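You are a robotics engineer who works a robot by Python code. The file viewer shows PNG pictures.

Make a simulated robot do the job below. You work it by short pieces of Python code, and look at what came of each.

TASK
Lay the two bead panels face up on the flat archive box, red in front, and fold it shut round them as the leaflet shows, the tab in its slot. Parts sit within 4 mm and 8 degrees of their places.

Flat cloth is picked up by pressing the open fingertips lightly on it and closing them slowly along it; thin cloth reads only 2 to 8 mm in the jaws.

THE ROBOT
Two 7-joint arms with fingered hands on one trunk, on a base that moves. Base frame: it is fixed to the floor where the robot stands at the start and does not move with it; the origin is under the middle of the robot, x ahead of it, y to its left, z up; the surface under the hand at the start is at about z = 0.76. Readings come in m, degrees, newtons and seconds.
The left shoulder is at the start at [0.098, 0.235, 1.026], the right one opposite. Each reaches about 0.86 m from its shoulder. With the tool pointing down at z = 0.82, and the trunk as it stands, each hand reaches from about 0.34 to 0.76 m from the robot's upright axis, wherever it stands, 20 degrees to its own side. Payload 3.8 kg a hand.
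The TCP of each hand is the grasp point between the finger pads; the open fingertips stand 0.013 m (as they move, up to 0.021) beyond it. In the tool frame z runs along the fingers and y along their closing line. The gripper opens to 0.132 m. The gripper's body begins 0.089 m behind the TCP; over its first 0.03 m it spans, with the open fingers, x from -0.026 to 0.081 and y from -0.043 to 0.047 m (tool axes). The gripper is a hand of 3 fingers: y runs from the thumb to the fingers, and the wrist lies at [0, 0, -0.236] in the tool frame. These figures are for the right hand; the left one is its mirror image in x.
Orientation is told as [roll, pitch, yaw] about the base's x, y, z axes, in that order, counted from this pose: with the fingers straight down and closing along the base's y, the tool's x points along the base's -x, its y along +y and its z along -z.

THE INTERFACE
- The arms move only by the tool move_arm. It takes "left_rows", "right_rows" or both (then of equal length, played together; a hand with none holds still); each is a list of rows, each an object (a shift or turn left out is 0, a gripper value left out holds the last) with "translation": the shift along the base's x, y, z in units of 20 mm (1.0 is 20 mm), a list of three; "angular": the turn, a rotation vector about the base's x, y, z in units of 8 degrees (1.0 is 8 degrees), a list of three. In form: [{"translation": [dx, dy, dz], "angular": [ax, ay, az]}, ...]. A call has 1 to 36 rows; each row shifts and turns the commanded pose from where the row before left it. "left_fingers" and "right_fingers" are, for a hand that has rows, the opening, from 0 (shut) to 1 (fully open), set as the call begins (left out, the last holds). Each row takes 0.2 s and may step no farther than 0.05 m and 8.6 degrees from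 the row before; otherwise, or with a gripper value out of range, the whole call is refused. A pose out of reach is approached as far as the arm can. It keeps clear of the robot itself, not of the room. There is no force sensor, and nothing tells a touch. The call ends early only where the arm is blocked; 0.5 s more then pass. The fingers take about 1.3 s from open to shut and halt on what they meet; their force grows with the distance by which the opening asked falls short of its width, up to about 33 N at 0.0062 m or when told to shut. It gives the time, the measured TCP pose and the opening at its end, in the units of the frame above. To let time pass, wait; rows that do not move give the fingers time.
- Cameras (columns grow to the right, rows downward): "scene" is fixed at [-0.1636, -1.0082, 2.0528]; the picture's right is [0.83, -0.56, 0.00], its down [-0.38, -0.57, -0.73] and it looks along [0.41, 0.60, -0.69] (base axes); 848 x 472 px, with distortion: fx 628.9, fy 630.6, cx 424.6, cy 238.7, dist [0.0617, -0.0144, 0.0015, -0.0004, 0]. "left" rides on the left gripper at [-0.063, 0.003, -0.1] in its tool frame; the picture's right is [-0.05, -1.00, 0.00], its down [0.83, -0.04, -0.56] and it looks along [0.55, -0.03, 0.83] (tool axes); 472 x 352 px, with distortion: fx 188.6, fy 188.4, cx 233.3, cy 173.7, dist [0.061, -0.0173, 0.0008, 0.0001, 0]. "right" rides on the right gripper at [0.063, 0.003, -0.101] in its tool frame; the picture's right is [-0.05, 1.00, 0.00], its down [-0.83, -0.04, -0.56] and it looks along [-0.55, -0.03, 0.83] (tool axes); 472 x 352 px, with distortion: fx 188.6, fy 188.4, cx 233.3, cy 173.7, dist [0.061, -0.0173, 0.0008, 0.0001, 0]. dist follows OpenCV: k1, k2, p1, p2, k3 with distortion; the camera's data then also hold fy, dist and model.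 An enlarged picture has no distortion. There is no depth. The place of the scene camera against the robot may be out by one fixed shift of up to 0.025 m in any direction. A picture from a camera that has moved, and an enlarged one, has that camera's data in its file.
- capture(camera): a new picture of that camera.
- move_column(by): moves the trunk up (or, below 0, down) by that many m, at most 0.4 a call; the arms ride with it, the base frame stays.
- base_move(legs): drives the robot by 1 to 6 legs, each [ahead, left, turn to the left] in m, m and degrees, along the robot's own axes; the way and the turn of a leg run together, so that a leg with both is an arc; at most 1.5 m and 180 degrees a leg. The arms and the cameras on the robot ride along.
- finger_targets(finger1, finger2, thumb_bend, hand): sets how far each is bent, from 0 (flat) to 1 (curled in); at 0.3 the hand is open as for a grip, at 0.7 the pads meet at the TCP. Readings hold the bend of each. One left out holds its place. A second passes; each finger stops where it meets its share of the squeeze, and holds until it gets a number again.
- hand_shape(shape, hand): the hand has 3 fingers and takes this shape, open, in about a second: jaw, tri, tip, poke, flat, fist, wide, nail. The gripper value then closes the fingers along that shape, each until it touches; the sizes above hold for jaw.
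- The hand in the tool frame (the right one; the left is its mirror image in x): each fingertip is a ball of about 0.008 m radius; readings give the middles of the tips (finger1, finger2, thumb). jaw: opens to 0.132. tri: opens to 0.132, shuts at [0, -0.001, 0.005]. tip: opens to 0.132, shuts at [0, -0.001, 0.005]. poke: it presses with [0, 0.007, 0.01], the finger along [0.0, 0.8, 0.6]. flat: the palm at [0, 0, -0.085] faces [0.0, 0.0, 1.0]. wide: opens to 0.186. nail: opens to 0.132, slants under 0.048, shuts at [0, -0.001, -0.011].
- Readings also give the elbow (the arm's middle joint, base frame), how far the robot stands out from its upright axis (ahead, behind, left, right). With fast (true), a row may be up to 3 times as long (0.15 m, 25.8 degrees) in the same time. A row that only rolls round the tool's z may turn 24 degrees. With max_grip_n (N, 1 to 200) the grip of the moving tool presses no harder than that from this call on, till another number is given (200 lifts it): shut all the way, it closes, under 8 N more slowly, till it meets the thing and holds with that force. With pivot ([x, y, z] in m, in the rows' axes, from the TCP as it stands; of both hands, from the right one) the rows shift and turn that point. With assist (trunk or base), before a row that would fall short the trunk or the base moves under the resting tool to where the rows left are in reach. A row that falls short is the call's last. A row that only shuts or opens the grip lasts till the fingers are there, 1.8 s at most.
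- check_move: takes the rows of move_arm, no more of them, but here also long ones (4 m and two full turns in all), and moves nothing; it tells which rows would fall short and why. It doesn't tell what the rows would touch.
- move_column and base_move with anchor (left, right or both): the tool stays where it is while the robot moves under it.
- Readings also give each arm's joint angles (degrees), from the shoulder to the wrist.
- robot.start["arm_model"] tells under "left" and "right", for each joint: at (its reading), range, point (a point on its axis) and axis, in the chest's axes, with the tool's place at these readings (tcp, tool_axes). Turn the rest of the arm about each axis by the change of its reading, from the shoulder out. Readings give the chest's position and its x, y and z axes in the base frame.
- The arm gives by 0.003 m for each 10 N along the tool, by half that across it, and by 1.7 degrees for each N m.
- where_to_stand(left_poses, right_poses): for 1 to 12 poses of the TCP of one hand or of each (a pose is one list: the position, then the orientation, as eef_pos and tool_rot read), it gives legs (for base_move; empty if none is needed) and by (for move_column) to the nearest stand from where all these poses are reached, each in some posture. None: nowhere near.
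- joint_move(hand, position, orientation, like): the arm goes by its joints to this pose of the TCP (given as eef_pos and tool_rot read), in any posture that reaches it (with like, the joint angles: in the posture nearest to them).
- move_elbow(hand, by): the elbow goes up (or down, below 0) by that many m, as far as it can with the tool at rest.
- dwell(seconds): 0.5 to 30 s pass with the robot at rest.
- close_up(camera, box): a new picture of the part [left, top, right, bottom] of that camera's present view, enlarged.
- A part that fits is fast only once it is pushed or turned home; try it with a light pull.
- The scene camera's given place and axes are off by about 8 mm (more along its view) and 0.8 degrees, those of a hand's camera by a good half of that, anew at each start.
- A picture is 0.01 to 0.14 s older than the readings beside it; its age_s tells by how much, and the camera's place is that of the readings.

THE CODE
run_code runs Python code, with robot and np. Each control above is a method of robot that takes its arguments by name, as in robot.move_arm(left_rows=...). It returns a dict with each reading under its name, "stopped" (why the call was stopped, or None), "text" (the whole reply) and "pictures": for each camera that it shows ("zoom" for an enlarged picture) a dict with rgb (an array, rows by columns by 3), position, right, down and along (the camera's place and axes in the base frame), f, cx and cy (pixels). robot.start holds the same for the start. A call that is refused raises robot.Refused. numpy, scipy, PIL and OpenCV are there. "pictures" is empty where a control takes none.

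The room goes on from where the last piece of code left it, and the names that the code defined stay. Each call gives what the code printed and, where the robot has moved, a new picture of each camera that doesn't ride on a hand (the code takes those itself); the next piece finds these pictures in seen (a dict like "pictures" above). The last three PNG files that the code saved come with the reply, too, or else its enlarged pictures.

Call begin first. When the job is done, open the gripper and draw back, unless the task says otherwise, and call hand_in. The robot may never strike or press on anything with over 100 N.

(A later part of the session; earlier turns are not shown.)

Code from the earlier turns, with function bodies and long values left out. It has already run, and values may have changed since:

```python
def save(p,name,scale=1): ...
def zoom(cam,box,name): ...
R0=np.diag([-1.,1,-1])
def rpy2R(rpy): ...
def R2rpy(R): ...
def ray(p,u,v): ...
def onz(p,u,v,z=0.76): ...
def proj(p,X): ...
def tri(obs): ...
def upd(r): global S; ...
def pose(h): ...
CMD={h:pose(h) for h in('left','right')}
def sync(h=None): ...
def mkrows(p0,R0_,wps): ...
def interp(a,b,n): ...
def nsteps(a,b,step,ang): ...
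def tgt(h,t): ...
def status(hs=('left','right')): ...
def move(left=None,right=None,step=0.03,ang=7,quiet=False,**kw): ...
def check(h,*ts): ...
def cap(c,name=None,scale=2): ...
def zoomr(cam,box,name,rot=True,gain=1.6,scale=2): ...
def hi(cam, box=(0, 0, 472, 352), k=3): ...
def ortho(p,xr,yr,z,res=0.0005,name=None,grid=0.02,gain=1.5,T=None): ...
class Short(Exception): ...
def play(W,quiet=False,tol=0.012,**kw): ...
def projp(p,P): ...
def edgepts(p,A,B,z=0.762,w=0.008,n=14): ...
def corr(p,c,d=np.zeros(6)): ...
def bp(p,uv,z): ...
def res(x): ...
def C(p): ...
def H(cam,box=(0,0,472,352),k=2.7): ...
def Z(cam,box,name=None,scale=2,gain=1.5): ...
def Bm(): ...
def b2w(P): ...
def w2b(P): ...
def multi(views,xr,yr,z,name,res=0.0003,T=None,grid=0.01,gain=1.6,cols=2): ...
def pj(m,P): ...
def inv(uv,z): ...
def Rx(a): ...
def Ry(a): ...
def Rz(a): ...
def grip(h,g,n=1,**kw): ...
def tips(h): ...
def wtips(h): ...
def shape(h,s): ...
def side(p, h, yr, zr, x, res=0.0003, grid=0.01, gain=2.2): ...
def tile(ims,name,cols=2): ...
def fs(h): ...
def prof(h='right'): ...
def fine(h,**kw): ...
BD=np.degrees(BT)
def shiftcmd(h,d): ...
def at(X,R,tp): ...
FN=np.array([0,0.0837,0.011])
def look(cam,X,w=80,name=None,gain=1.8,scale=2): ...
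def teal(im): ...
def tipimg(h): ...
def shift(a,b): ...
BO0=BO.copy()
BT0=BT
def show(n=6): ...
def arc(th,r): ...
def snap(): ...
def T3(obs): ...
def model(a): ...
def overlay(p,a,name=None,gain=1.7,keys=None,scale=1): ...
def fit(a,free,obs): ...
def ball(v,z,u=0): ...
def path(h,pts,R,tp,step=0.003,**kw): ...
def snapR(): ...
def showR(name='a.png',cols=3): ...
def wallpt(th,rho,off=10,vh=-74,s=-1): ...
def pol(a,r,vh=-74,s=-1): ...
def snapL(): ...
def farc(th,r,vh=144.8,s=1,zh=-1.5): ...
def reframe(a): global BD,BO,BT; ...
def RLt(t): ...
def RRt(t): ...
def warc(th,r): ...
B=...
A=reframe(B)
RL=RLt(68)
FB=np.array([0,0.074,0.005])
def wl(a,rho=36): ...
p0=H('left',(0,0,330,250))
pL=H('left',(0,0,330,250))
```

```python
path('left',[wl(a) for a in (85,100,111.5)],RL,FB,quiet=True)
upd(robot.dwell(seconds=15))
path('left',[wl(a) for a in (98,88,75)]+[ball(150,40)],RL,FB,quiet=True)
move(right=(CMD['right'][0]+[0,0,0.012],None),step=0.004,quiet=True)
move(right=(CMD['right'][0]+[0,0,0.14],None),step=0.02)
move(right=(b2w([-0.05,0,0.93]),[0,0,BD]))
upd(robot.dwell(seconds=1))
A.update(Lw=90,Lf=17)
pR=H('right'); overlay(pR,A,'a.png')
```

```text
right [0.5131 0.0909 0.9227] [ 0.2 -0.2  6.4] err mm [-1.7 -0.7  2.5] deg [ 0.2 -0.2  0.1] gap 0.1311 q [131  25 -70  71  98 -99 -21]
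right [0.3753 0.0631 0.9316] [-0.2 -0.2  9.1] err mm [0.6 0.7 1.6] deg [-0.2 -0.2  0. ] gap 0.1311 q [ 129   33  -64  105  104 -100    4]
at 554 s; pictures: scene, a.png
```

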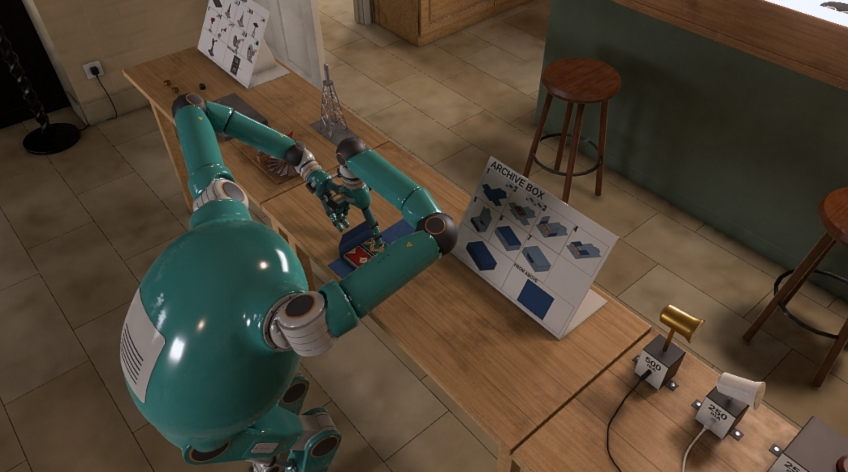

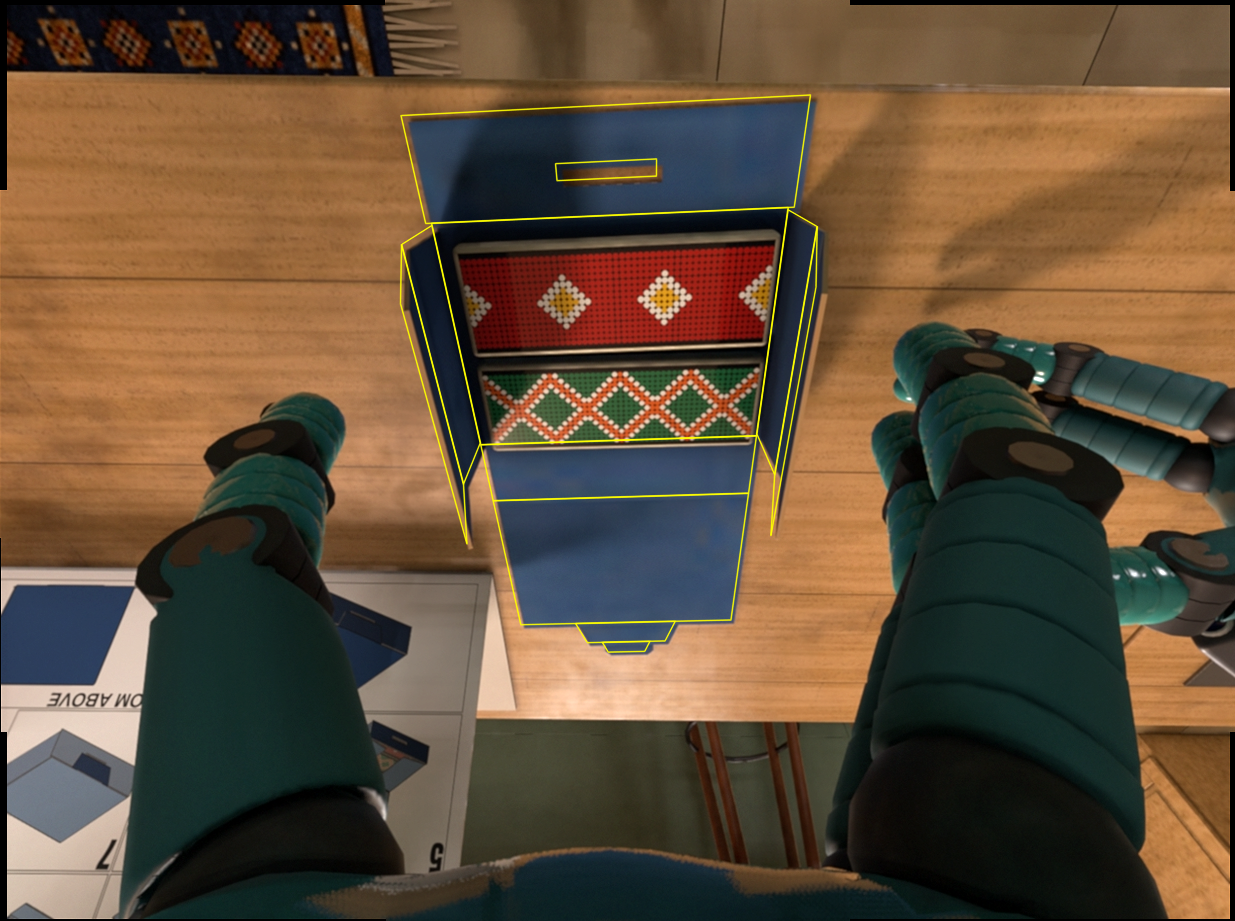

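```python
move(left=at(ball(260,70),RL,FB),step=0.02)
shiftcmd('right',[0,0,1.7])
B=fit(A,['du','dv','yaw','Lw','Lf','Rw','Rf'],[(pR,'F',2,(407,121)),(pR,'F',3,(816,100)),(pR,'lid',3,(735,622)),(pR,'lid',2,(523,627)),(pR,'Rf',0,(405,247)),(pR,'Rf',3,(406,310)),(pR,'Rf',2,(471,548)),(pR,'Lf',3,(826,295)),(pR,'Lf',2,(776,537)),(pR,'Lf',0,(822,231))])
move(right=(ball(0,109+4.7+12),[0,0,BD]),right_fingers=0.965,step=0.015)
upd(robot.dwell(seconds=1)); print(w2b(wtips('right'))*1000-[0,0,760.2])
pR=H('right'); overlay(pR,A,'a.png');
```

```text
left [0.3875 0.3043 0.8997] [-68.1  -0.2   9.3] err mm [ 0.9  0.1 -1. ] deg [-0.1 -0.2  0.2] gap 0.1313 q [  78  124  -78  115    6   63 -118]
{'du': 2.2, 'dv': 2.7, 'yaw': -0.0, 'Rw': 88.1, 'Rf': 19.1, 'Lw': 90.1, 'Lf': 16.1} res [ 1  0 -1  0 -2 -1  1 -1  0  2  0 -1 -1 -1 -1 -2  1  2  0  1]
right [0.4241 0.0703 0.8869] [-0.3  0.1  9.3] err mm [0.1 0.  1. ] deg [-0.3  0.1  0.2] gap 0.1268 q [125  31 -67  97  98 -98  -4]
[[-11.687   70.3838 121.0539]
 [ 11.3132  70.332  120.7543]
 [  0.121  -73.4845 123.2562]]
at 559 s; pictures: scene, a.png
```

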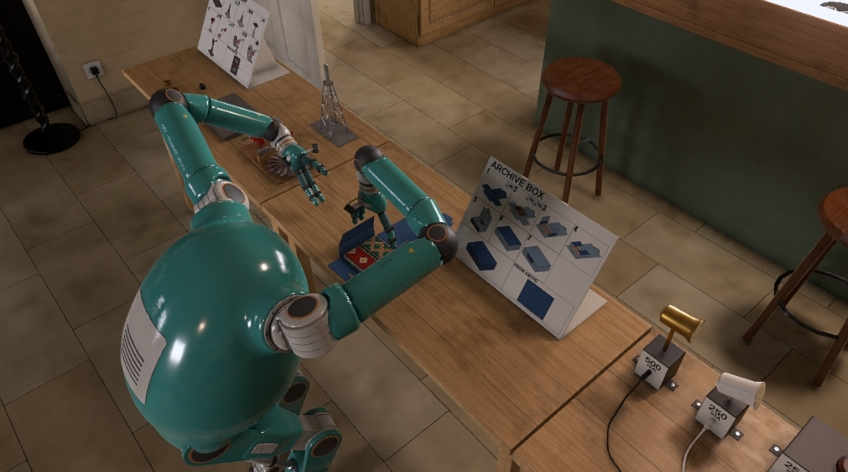

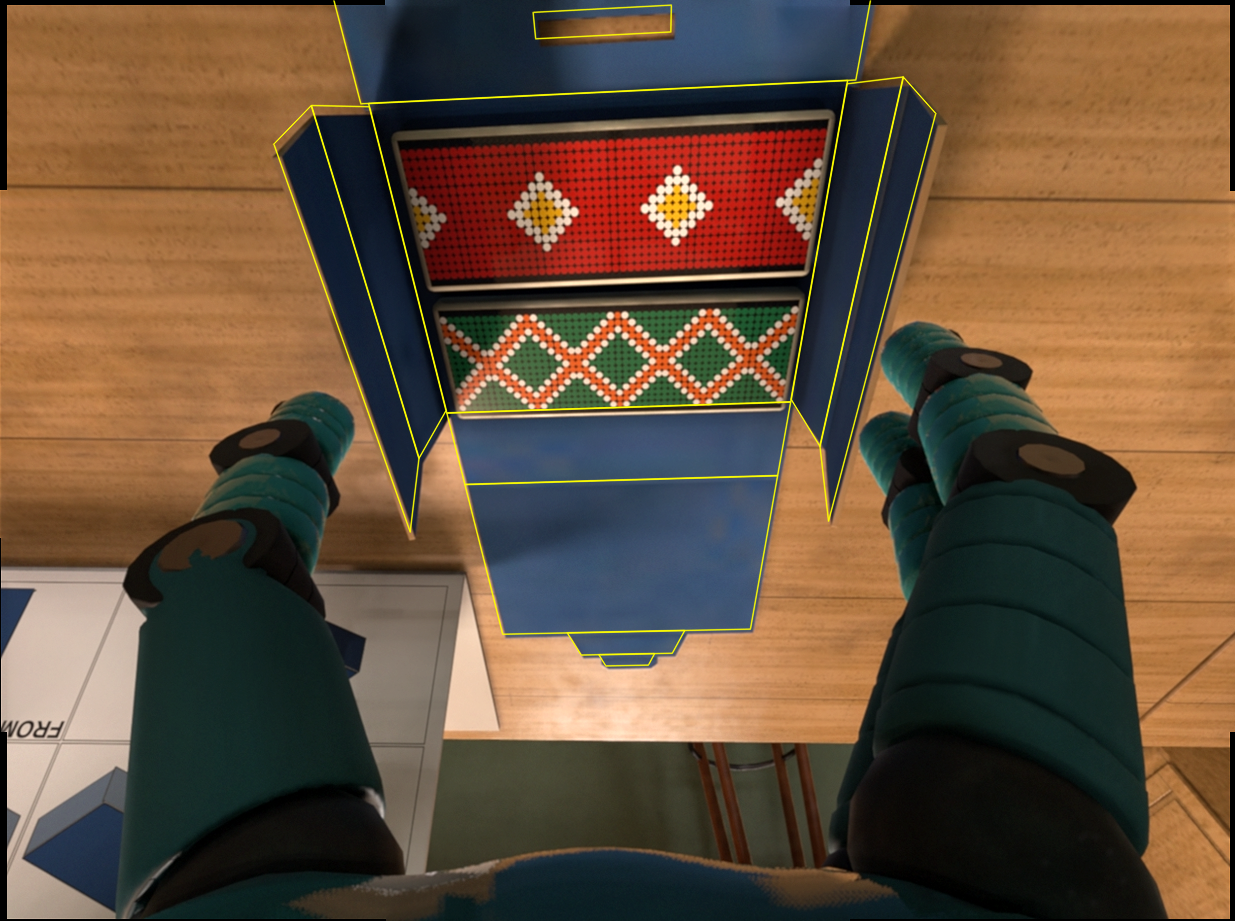

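```python
ims=[]
def flapstep(vb,zb,snap=False):
    g=(vb-7.5)/67
    move(right=(ball(2.0,zb+4.7,1.5),None),right_fingers=float(g),step=0.003,quiet=True)
    if snap:
        ims.append(Z('right',[40,0,420,283])['rgb']); print(vb,zb,np.round(w2b(wtips('right'))*1000-[0,0,760.2],1).tolist())
move(right=(ball(2.0,109+4.7,1.5),None),step=0.004,quiet=True)
for i,psi in enumerate([21,25,29,33,37,41,45,49]):
    flapstep(87.5-59.6*np.sin(np.radians(psi))+3,43.5+59.6*np.cos(np.radians(psi))+8.3,snap=i in(0,3,7))
showR()
```

```text
69.1412702071001 107.44139341923322 [[-10.8, 51.1, 104.0], [12.6, 50.5, 103.4], [1.8, -35.9, 105.8]]
58.03951351310438 101.78476584954727 [[-10.6, 60.5, 101.8], [13.4, 60.6, 101.7], [1.3, -56.1, 103.0]]
45.51930901872279 90.90111812783424 [[-9.8, 47.5, 90.5], [14.8, 48.3, 91.0], [2.1, -43.0, 92.6]]
at 566 s; pictures: scene, a.png
```

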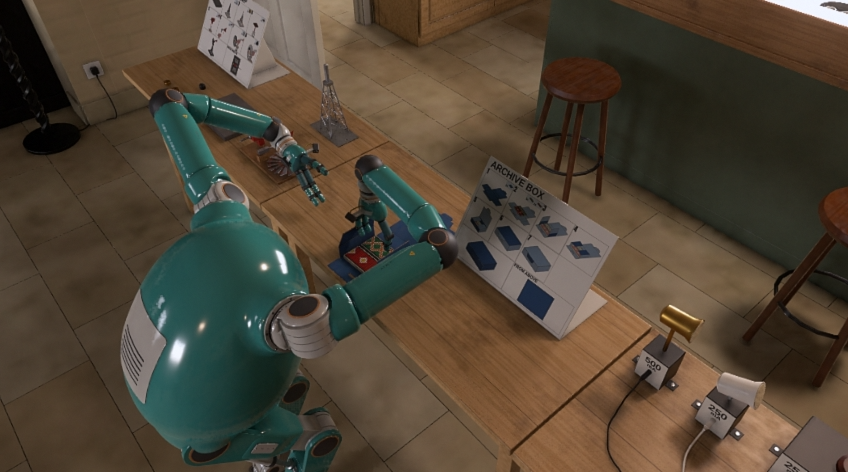

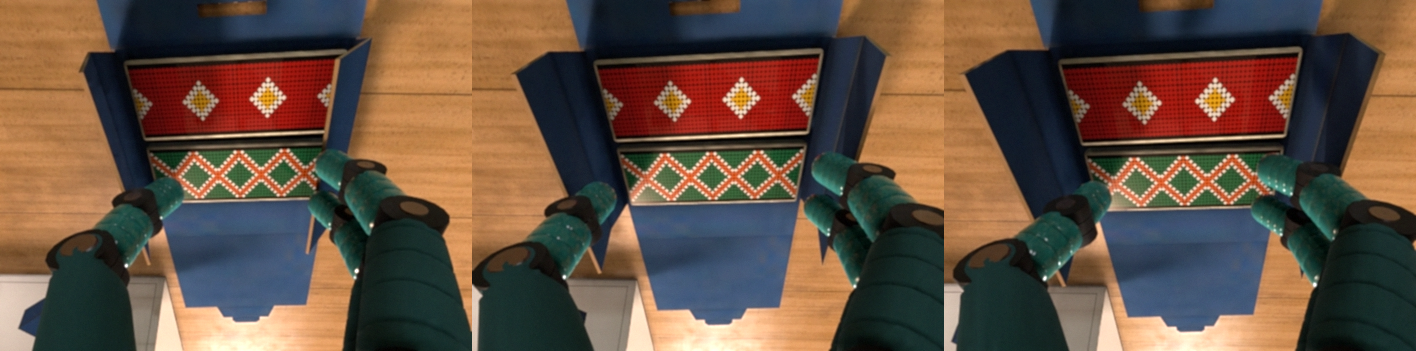

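```python
move(right=(ball(2,135,0),None),step=0.006)
grip('right',1)
move(right=(b2w([-0.02,0,0.92]),None))
upd(robot.dwell(seconds=1))
pR=H('right'); overlay(pR,dict(A,du=1.5,dv=1.2),'a.png');
```

```text
right [0.4248 0.0739 0.8953] [-0.2 -0.2  9.1] err mm [1.1 1.6 0.1] deg [-0.2 -0.2  0. ] gap 0.074 q [126  30 -66  96  98 -99  -5]
right [0.4045 0.0681 0.9198] [-0.1 -0.3  9.1] err mm [ 0.2  1.  -0.2] deg [-0.1 -0.3  0. ] gap 0.1313 q [ 128   32  -65  100  101 -100   -1]
at 571 s; pictures: scene, a.png
```

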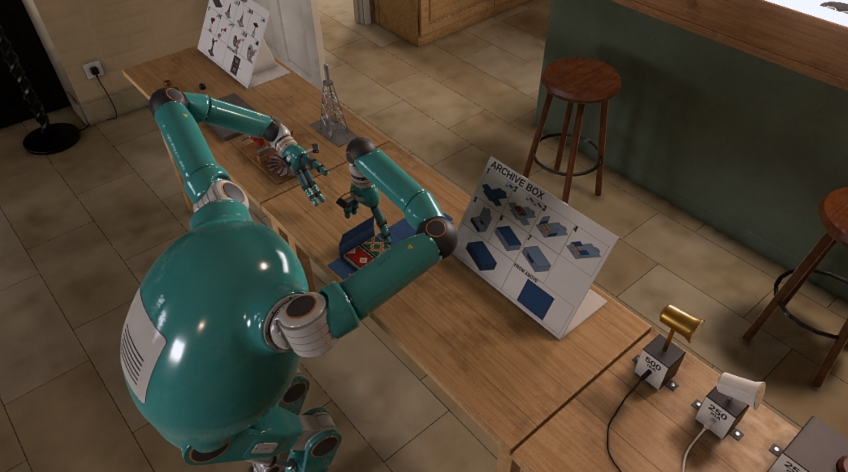

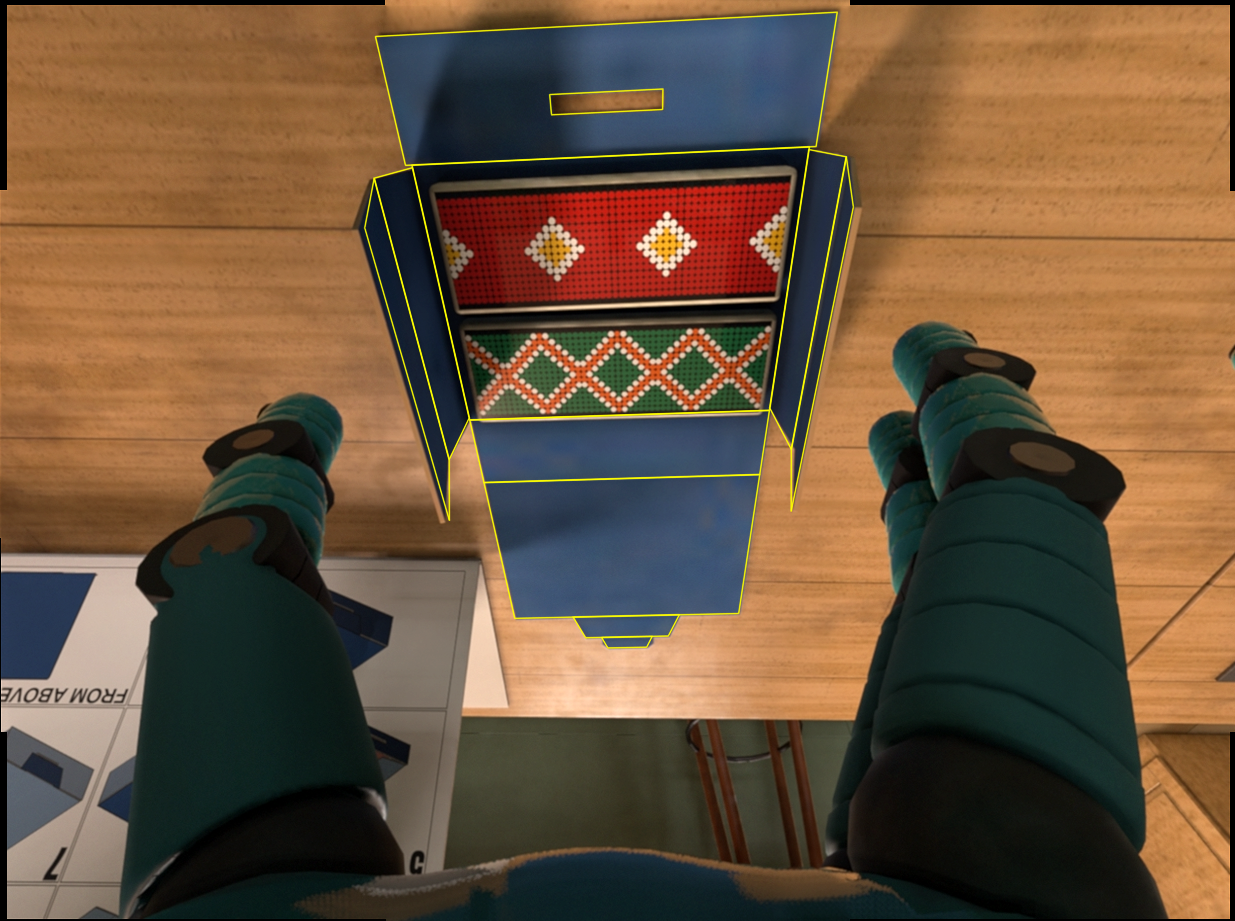

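```python
A=reframe(dict(A,du=1.5,dv=1.2))
RF=Rz(BD+90-7.1)@R0; TPF=np.array([0.006,0,0.0047])
move(right=at(ball(-72,150),RF,TPF),right_fingers=0.6)
move(left=(b2w([0.05,0.22,0.93]),[0,0,BD]))
move(left=(b2w([0.16,0.04,0.87]),[0,0,BD]))
move(right=at(ball(-73,116),RF,TPF),step=0.01)
upd(robot.dwell(seconds=1)); print(w2b(wtips('right'))*1000-[0,0,760.2])
pL=H('left'); overlay(pL,A,'a.png');
```

```text
frame [0.4253 0.0717] 9.077361067454902 moved [3.6652 2.3976] 2.8000000000000007
right [0.4369 0.0077 0.9145] [ 0.3  0.  92.3] err mm [ 0.4  1.1 -0.4] deg [-0.   0.3  0.3] gap 0.0782 q [ 123   41  -64  103  101 -101  -91]
left [0.4411 0.2981 0.9306] [ 0.3 -0.2  9.1] err mm [1.1 1.3 0.6] deg [ 0.3 -0.2  0. ] gap 0.1317 q [ 91  87 -33 116 -76 109 -25]
left [0.5766 0.1354 0.8693] [ 0.2 -0.1  9. ] err mm [-0.4 -1.  -0.7] deg [ 0.2 -0.1 -0.1] gap 0.1317 q [110  53 -59  86 -91 103 -24]
right [0.4363 0.0084 0.8822] [ 0.2 -0.1 92. ] err mm [-0.3  2.8  1.3] deg [0.1 0.2 0. ] gap 0.0782 q [121  42 -66 105  98 -98 -91]
[[-47.3074 -71.3522 117.1418]
 [-44.3309 -47.3331 115.584 ]
 [ 48.9557 -71.1104 116.9295]]
at 581 s; pictures: scene, a.png
```

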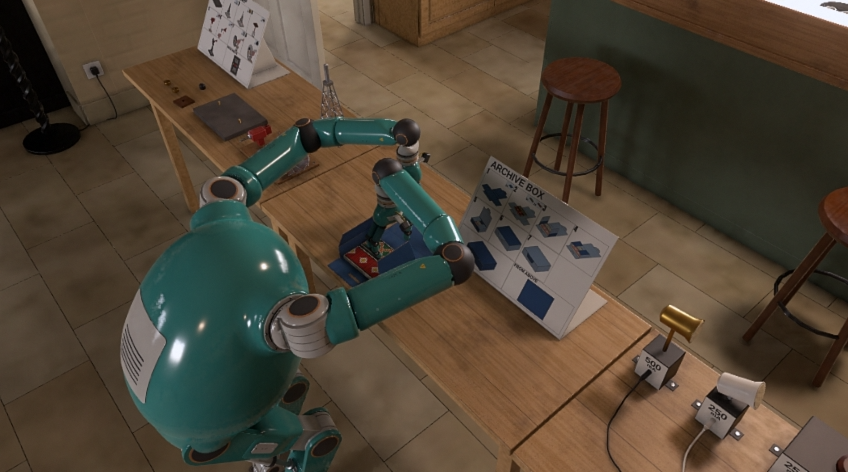

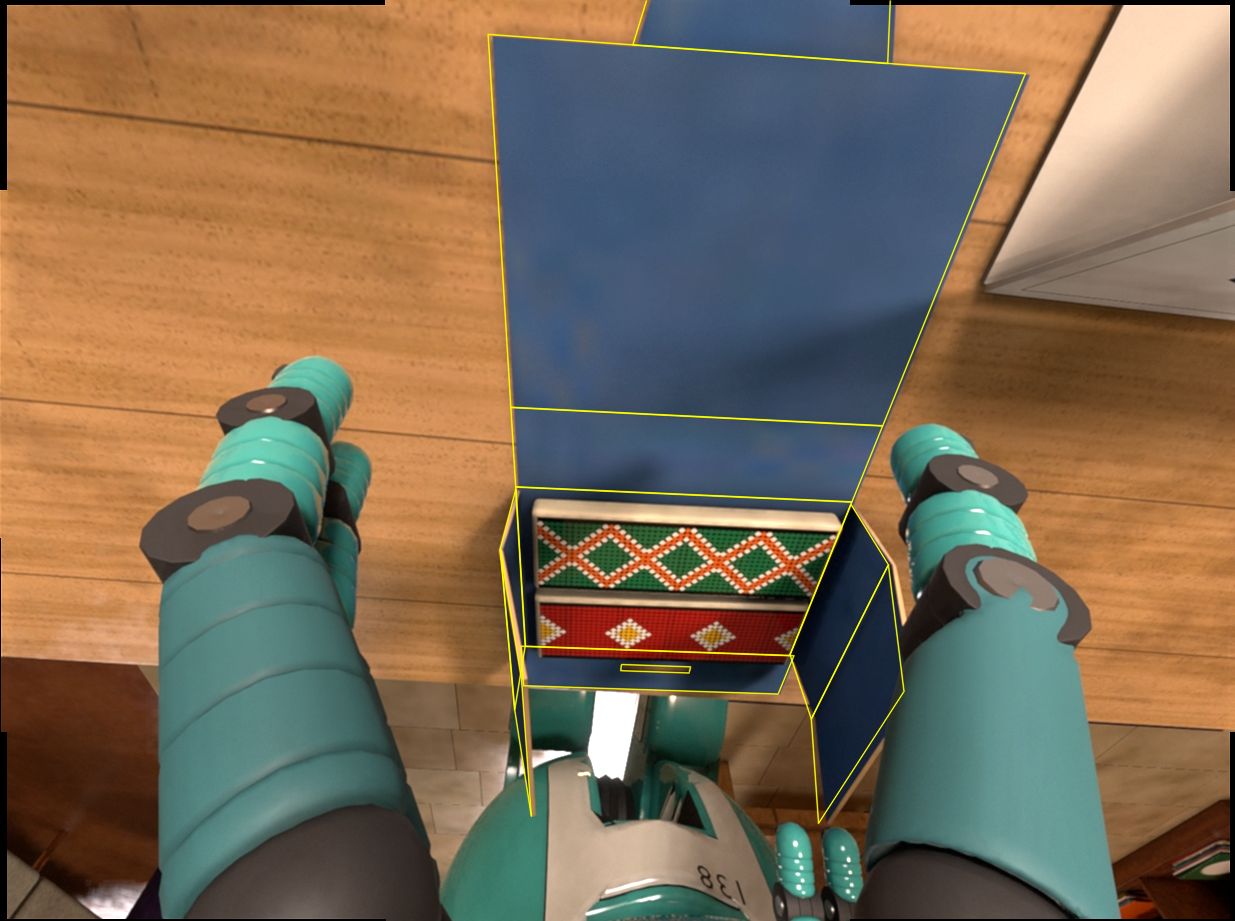

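```python
def fl(psi,s=-1,bias=3.5,dz=8.0): 
    return ball(s*(87.5-59.6*np.sin(np.radians(psi))+bias),43.5+59.6*np.cos(np.radians(psi))+dz)
ims=[]
def snapB(): ims.append(Z('left',[170,160,400,332])['rgb'])
path('right',[ball(-76,110)]+[fl(p,bias=5) for p in (20,25,30,35)],RF,TPF,quiet=True); snapB()
path('right',[fl(p,bias=5) for p in (40,45,50)],RF,TPF,quiet=True); snapB()
path('right',[fl(p,bias=5) for p in (55,60,65,70)],RF,TPF,quiet=True); snapB()
showR(); fs('right')
```

```text
right jaw 0.0786 [0.46, 0.46, 0.46] [[11.5, 47.7, 5.3], [-12.0, 47.8, 4.4], [-0.8, -47.3, 4.3]]
at 587 s; pictures: scene, a.png
```

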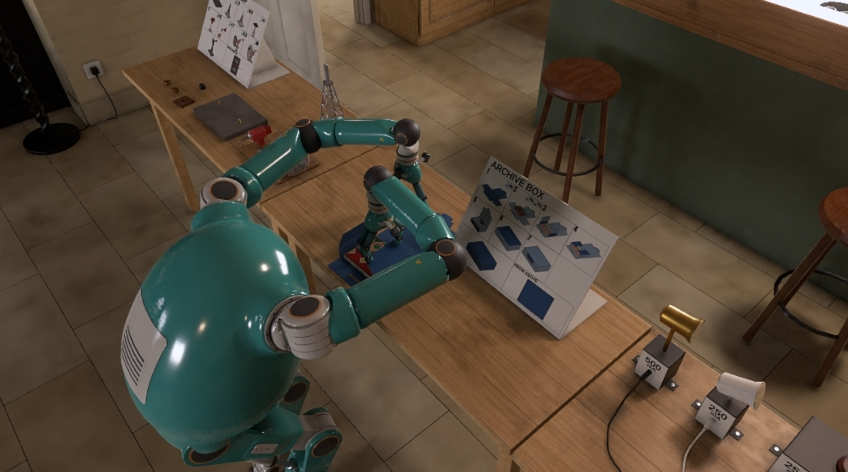

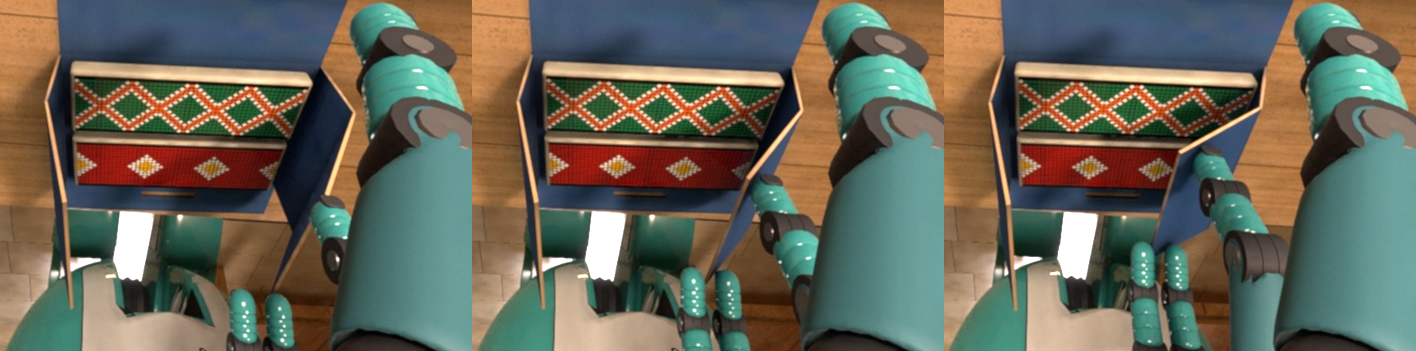

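```python
pL=Z('left',[190,160,370,294],'a.png'); print(np.round(w2b(wtips('right'))*1000-[0,0,760.2],1))
```

```text
[[-49.  -33.6  71.2]
 [-46.2 -10.2  72.2]
 [ 46.8 -33.2  71.8]]
at 587 s; pictures: a.png
```

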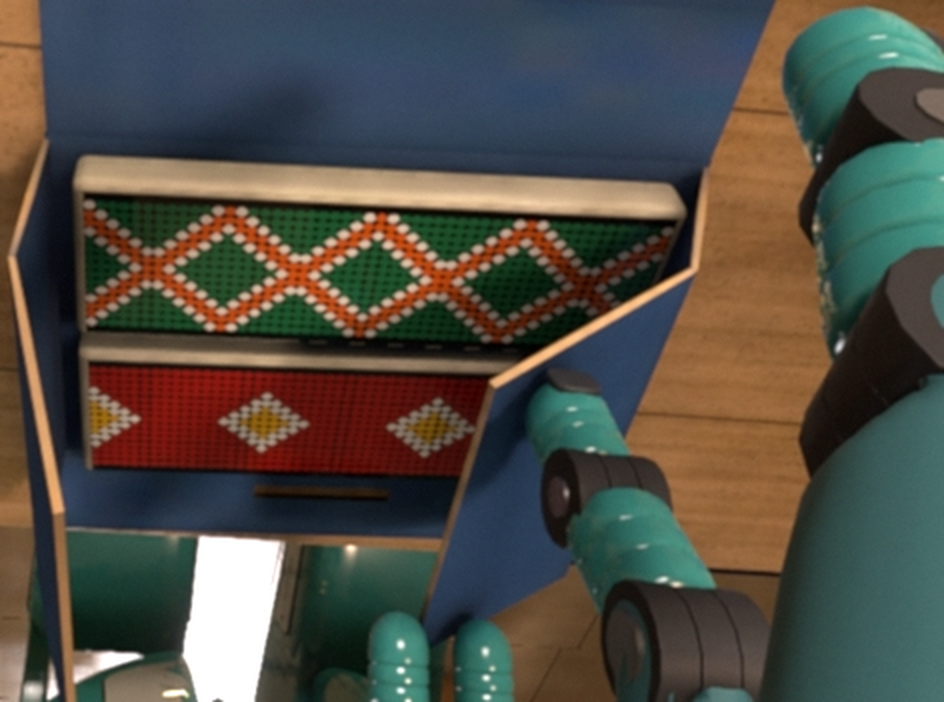

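```python
def fitR(p,a,pts):  # hinge, mid, tip at the back edge
    return fit(a,['dv','Rw','Rf'],[(p,'Rw',1,pts[0]),(p,'Rf',1,pts[1]),(p,'Rf',2,pts[2])])
fitR(pL,dict(A,Rw=110,Rf=40),np.array([(706,170),(695,268),(494,382)])/2)
ims=[];P=[]
for v,z in [(-41,62),(-41,51),(-39,41)]:
    path('right',[ball(v,z)],RF,TPF,quiet=True); p=Z('left',[190,160,370,294]); P.append(p); ims.append(p['rgb'])
showR()
```

```text
{'du': 0, 'dv': 0.0, 'yaw': 0, 'Rw': 114.8, 'Rf': 36.1, 'Lw': 90, 'Lf': 17} res [ 0 -3  0 -1  0  0]
at 591 s; pictures: scene, a.png
```

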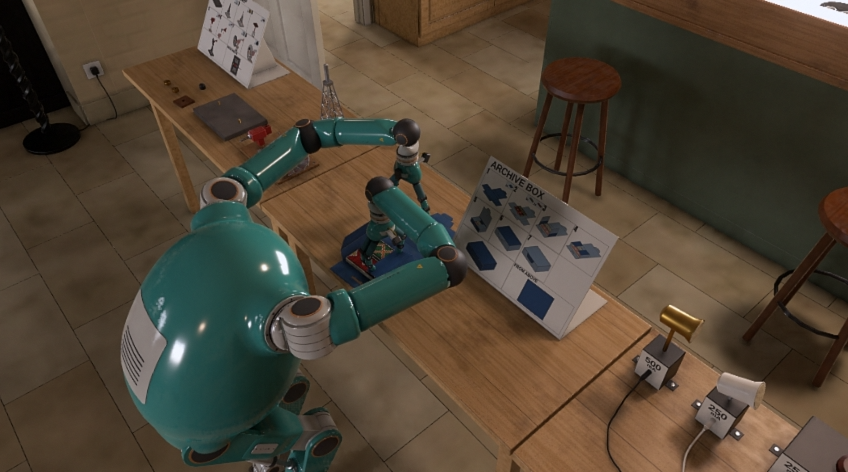

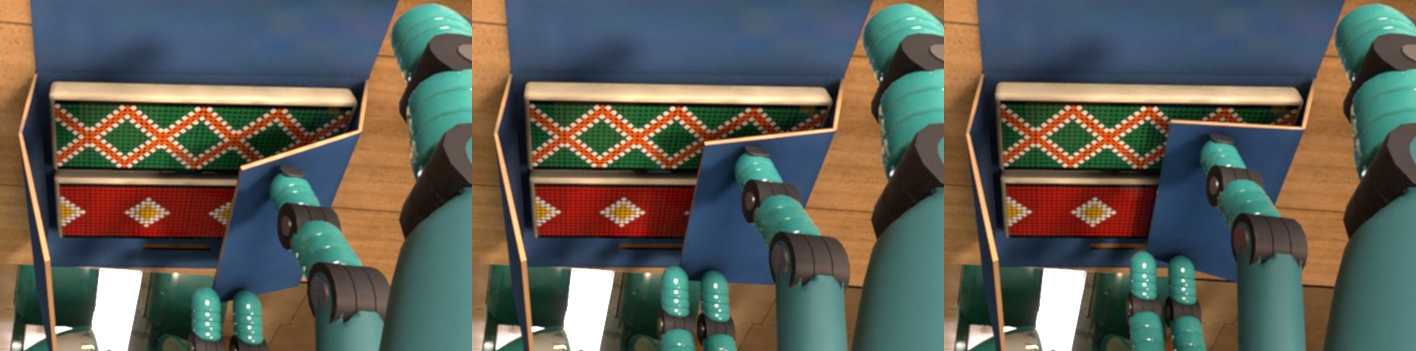

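```python
fitR(P[-1],dict(A,Rw=110,Rf=70),np.array([(1307-944,78),(1302-944,128),(1170-944,121)]))
ims=[];P=[]
for v,z in [(-45,40),(-51,39.5),(-56,39.5)]:
    path('right',[ball(v,z)],RF,TPF,step=0.002,quiet=True); p=Z('left',[190,160,370,294]); P.append(p); ims.append(p['rgb'])
showR()
```

```text
{'du': 0, 'dv': -8.0, 'yaw': 0, 'Rw': 117.0, 'Rf': 75.3, 'Lw': 90, 'Lf': 17} res [ 1  4 -1  4  0  0]
at 594 s; pictures: scene, a.png
```

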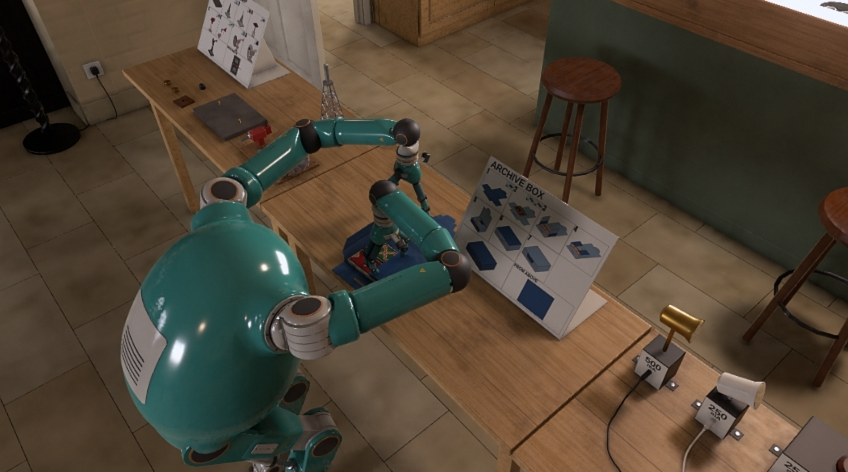

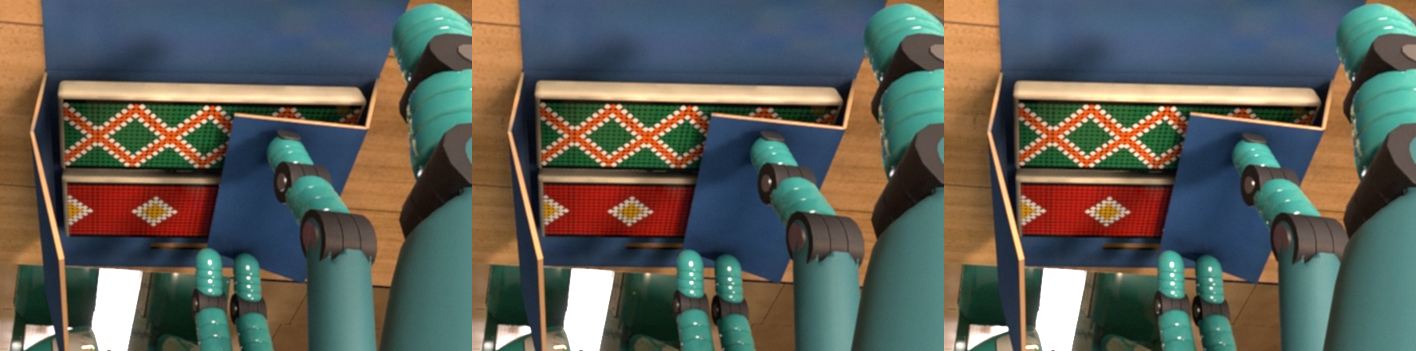

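```python
pL=H('left'); save({'rgb':np.clip(pL['rgb']*1.6,0,255).astype(np.uint8)},'a.png')
```

```text
at 594 s; pictures: a.png
```

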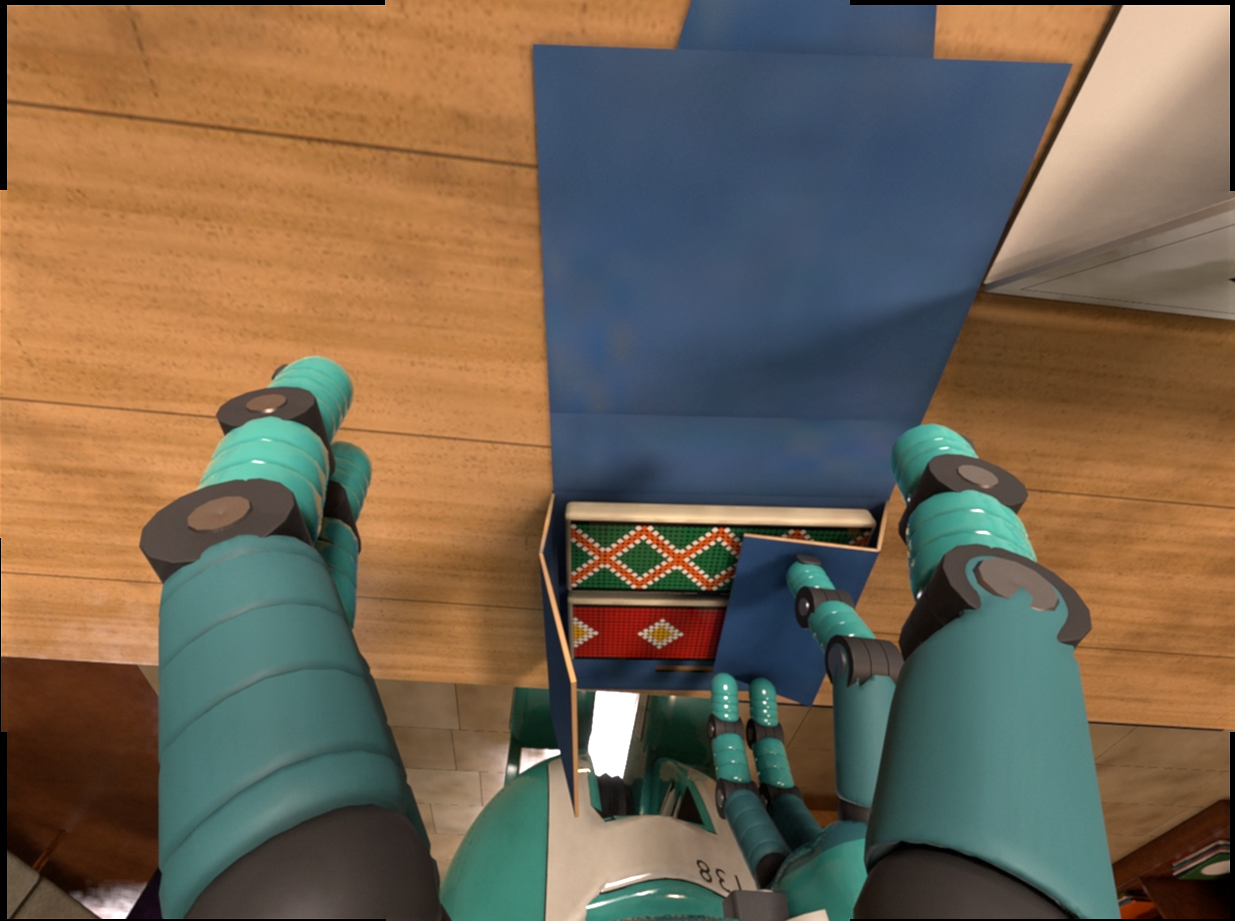

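```python
B=fit(dict(A,Rw=110,Rf=80),['du','dv','yaw','Rw','Rf','Lw','Lf'],[(pL,'lid',3,(533,44)),(pL,'lid',2,(1071,64)),(pL,'Lw',1,(553,495)),(pL,'Lf',1,(543,553)),(pL,'Lf',2,(574,682)),(pL,'Lf',3,(577,813)),(pL,'Rw',1,(886,502)),(pL,'Rf',1,(879,549)),(pL,'Rf',2,(745,535)),(pL,'Rf',0,(810,704))])
path('right',[ball(-56,60),ball(-70,120)],RF,TPF,step=0.008,quiet=True)
A=reframe(B)
move(right=at(ball(-130,140,-20),RF,TPF))
move(left=(ball(0,60,135),[0,0,BD]),step=0.015)
move(left=(ball(0,19,135),None),step=0.008); print(np.round(w2b(wtips('left'))*1000-[0,0,760.2],1))
pL=H('left'); overlay(pL,dict(A,Rw=90,Rf=55),'a.png');
```

```text
{'du': 0.9, 'dv': -21.4, 'yaw': 1.6, 'Rw': 119.3, 'Rf': 76.9, 'Lw': 89.5, 'Lf': 17.0} res [ 1  2 -2  1  1 -3  1 -2  0 -3  0  1  1 -3  0  0  0  0  1  0]
frame [0.4296 0.0507] 10.677361067454903 moved [  7.9301 -18.5924] 4.400000000000001
right [ 0.434  -0.0732  0.9037] [ 0.  -0.1 92.2] err mm [ 0.2  1.6 -1.2] deg [0.1 0.  0.2] gap 0.0797 q [ 120   56  -62  114  104 -101  -95]
left [0.5621 0.0763 0.8199] [ 0.  -0.4 10.6] err mm [-0.1  0.6 -0.3] deg [ 0.1 -0.4 -0.1] gap 0.1317 q [111  47 -64  87 -93  98 -15]
left [0.5613 0.0771 0.7794] [ 0.  -0.4 10.6] err mm [-0.9  1.4  0.2] deg [ 0.1 -0.4 -0.1] gap 0.1317 q [108  46 -66  88 -96  94 -15]
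[[146.7  75.4  14.5]
 [122.5  77.1  14.5]
 [134.6 -73.6  15.5]]
at 601 s; pictures: scene, a.png
```

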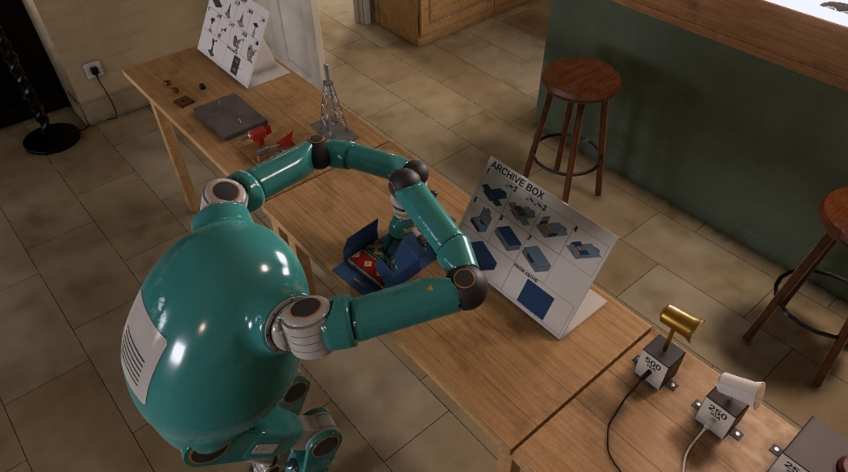

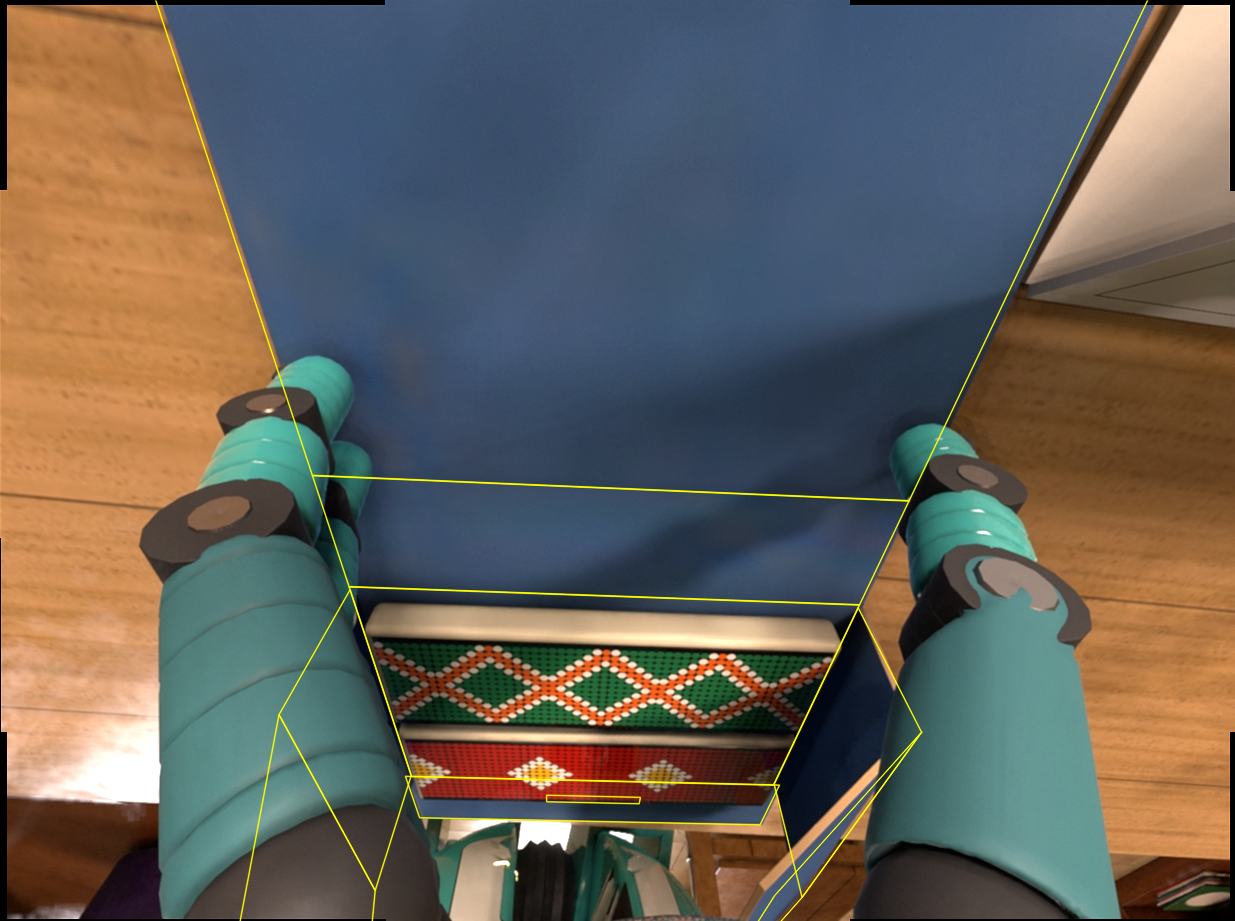

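```python
move(left=(ball(0,11.3,135),None),step=0.003)
BOn=BO0+0.012*np.array([-np.sin(BT0),np.cos(BT0)])
def fr(BO_,BT_,P): return np.r_[BO_+np.array([[np.cos(BT_),-np.sin(BT_)],[np.sin(BT_),np.cos(BT_)]])@np.array(P[:2]),P[2]]
zc=CMD['left'][0][2]
move(left=(fr(BOn,BT0,[0.135,0,zc]),[0,0,np.degrees(BT0)]),step=0.002,ang=0.5)
BO,BT=BOn.copy(),BT0; BD=np.degrees(BT)
RF=Rz(BD+90-7.1)@R0
move(right=at(ball(-100,130,0),RF,TPF))
pL=H('left'); overlay(pL,dict(A,Rw=90,Rf=55),'a.png');
pR=H('right'); overlay(pR,dict(A,Rw=90,Rf=55),'b.png');
```

```text
left [0.5621 0.0748 0.7725] [ 0.  -0.5 10.6] err mm [-0.1 -0.9  1. ] deg [ 0.1 -0.5 -0.1] gap 0.1317 q [107  46 -66  87 -96  94 -15]
left [0.5557 0.0943 0.7729] [ 0.  -0.2  6.5] err mm [ 1.2 -1.7  1.4] deg [ 0.  -0.2  0.2] gap 0.131 q [106  49 -65  91 -96  94 -19]
right [ 0.4292 -0.0092  0.8952] [ 0.1  0.1 89.3] err mm [-2.2  3.   0.3] deg [-0.1  0.1  0.1] gap 0.0797 q [122  45 -65 108 100 -99 -88]
at 606 s; pictures: scene, a.png, b.png
```

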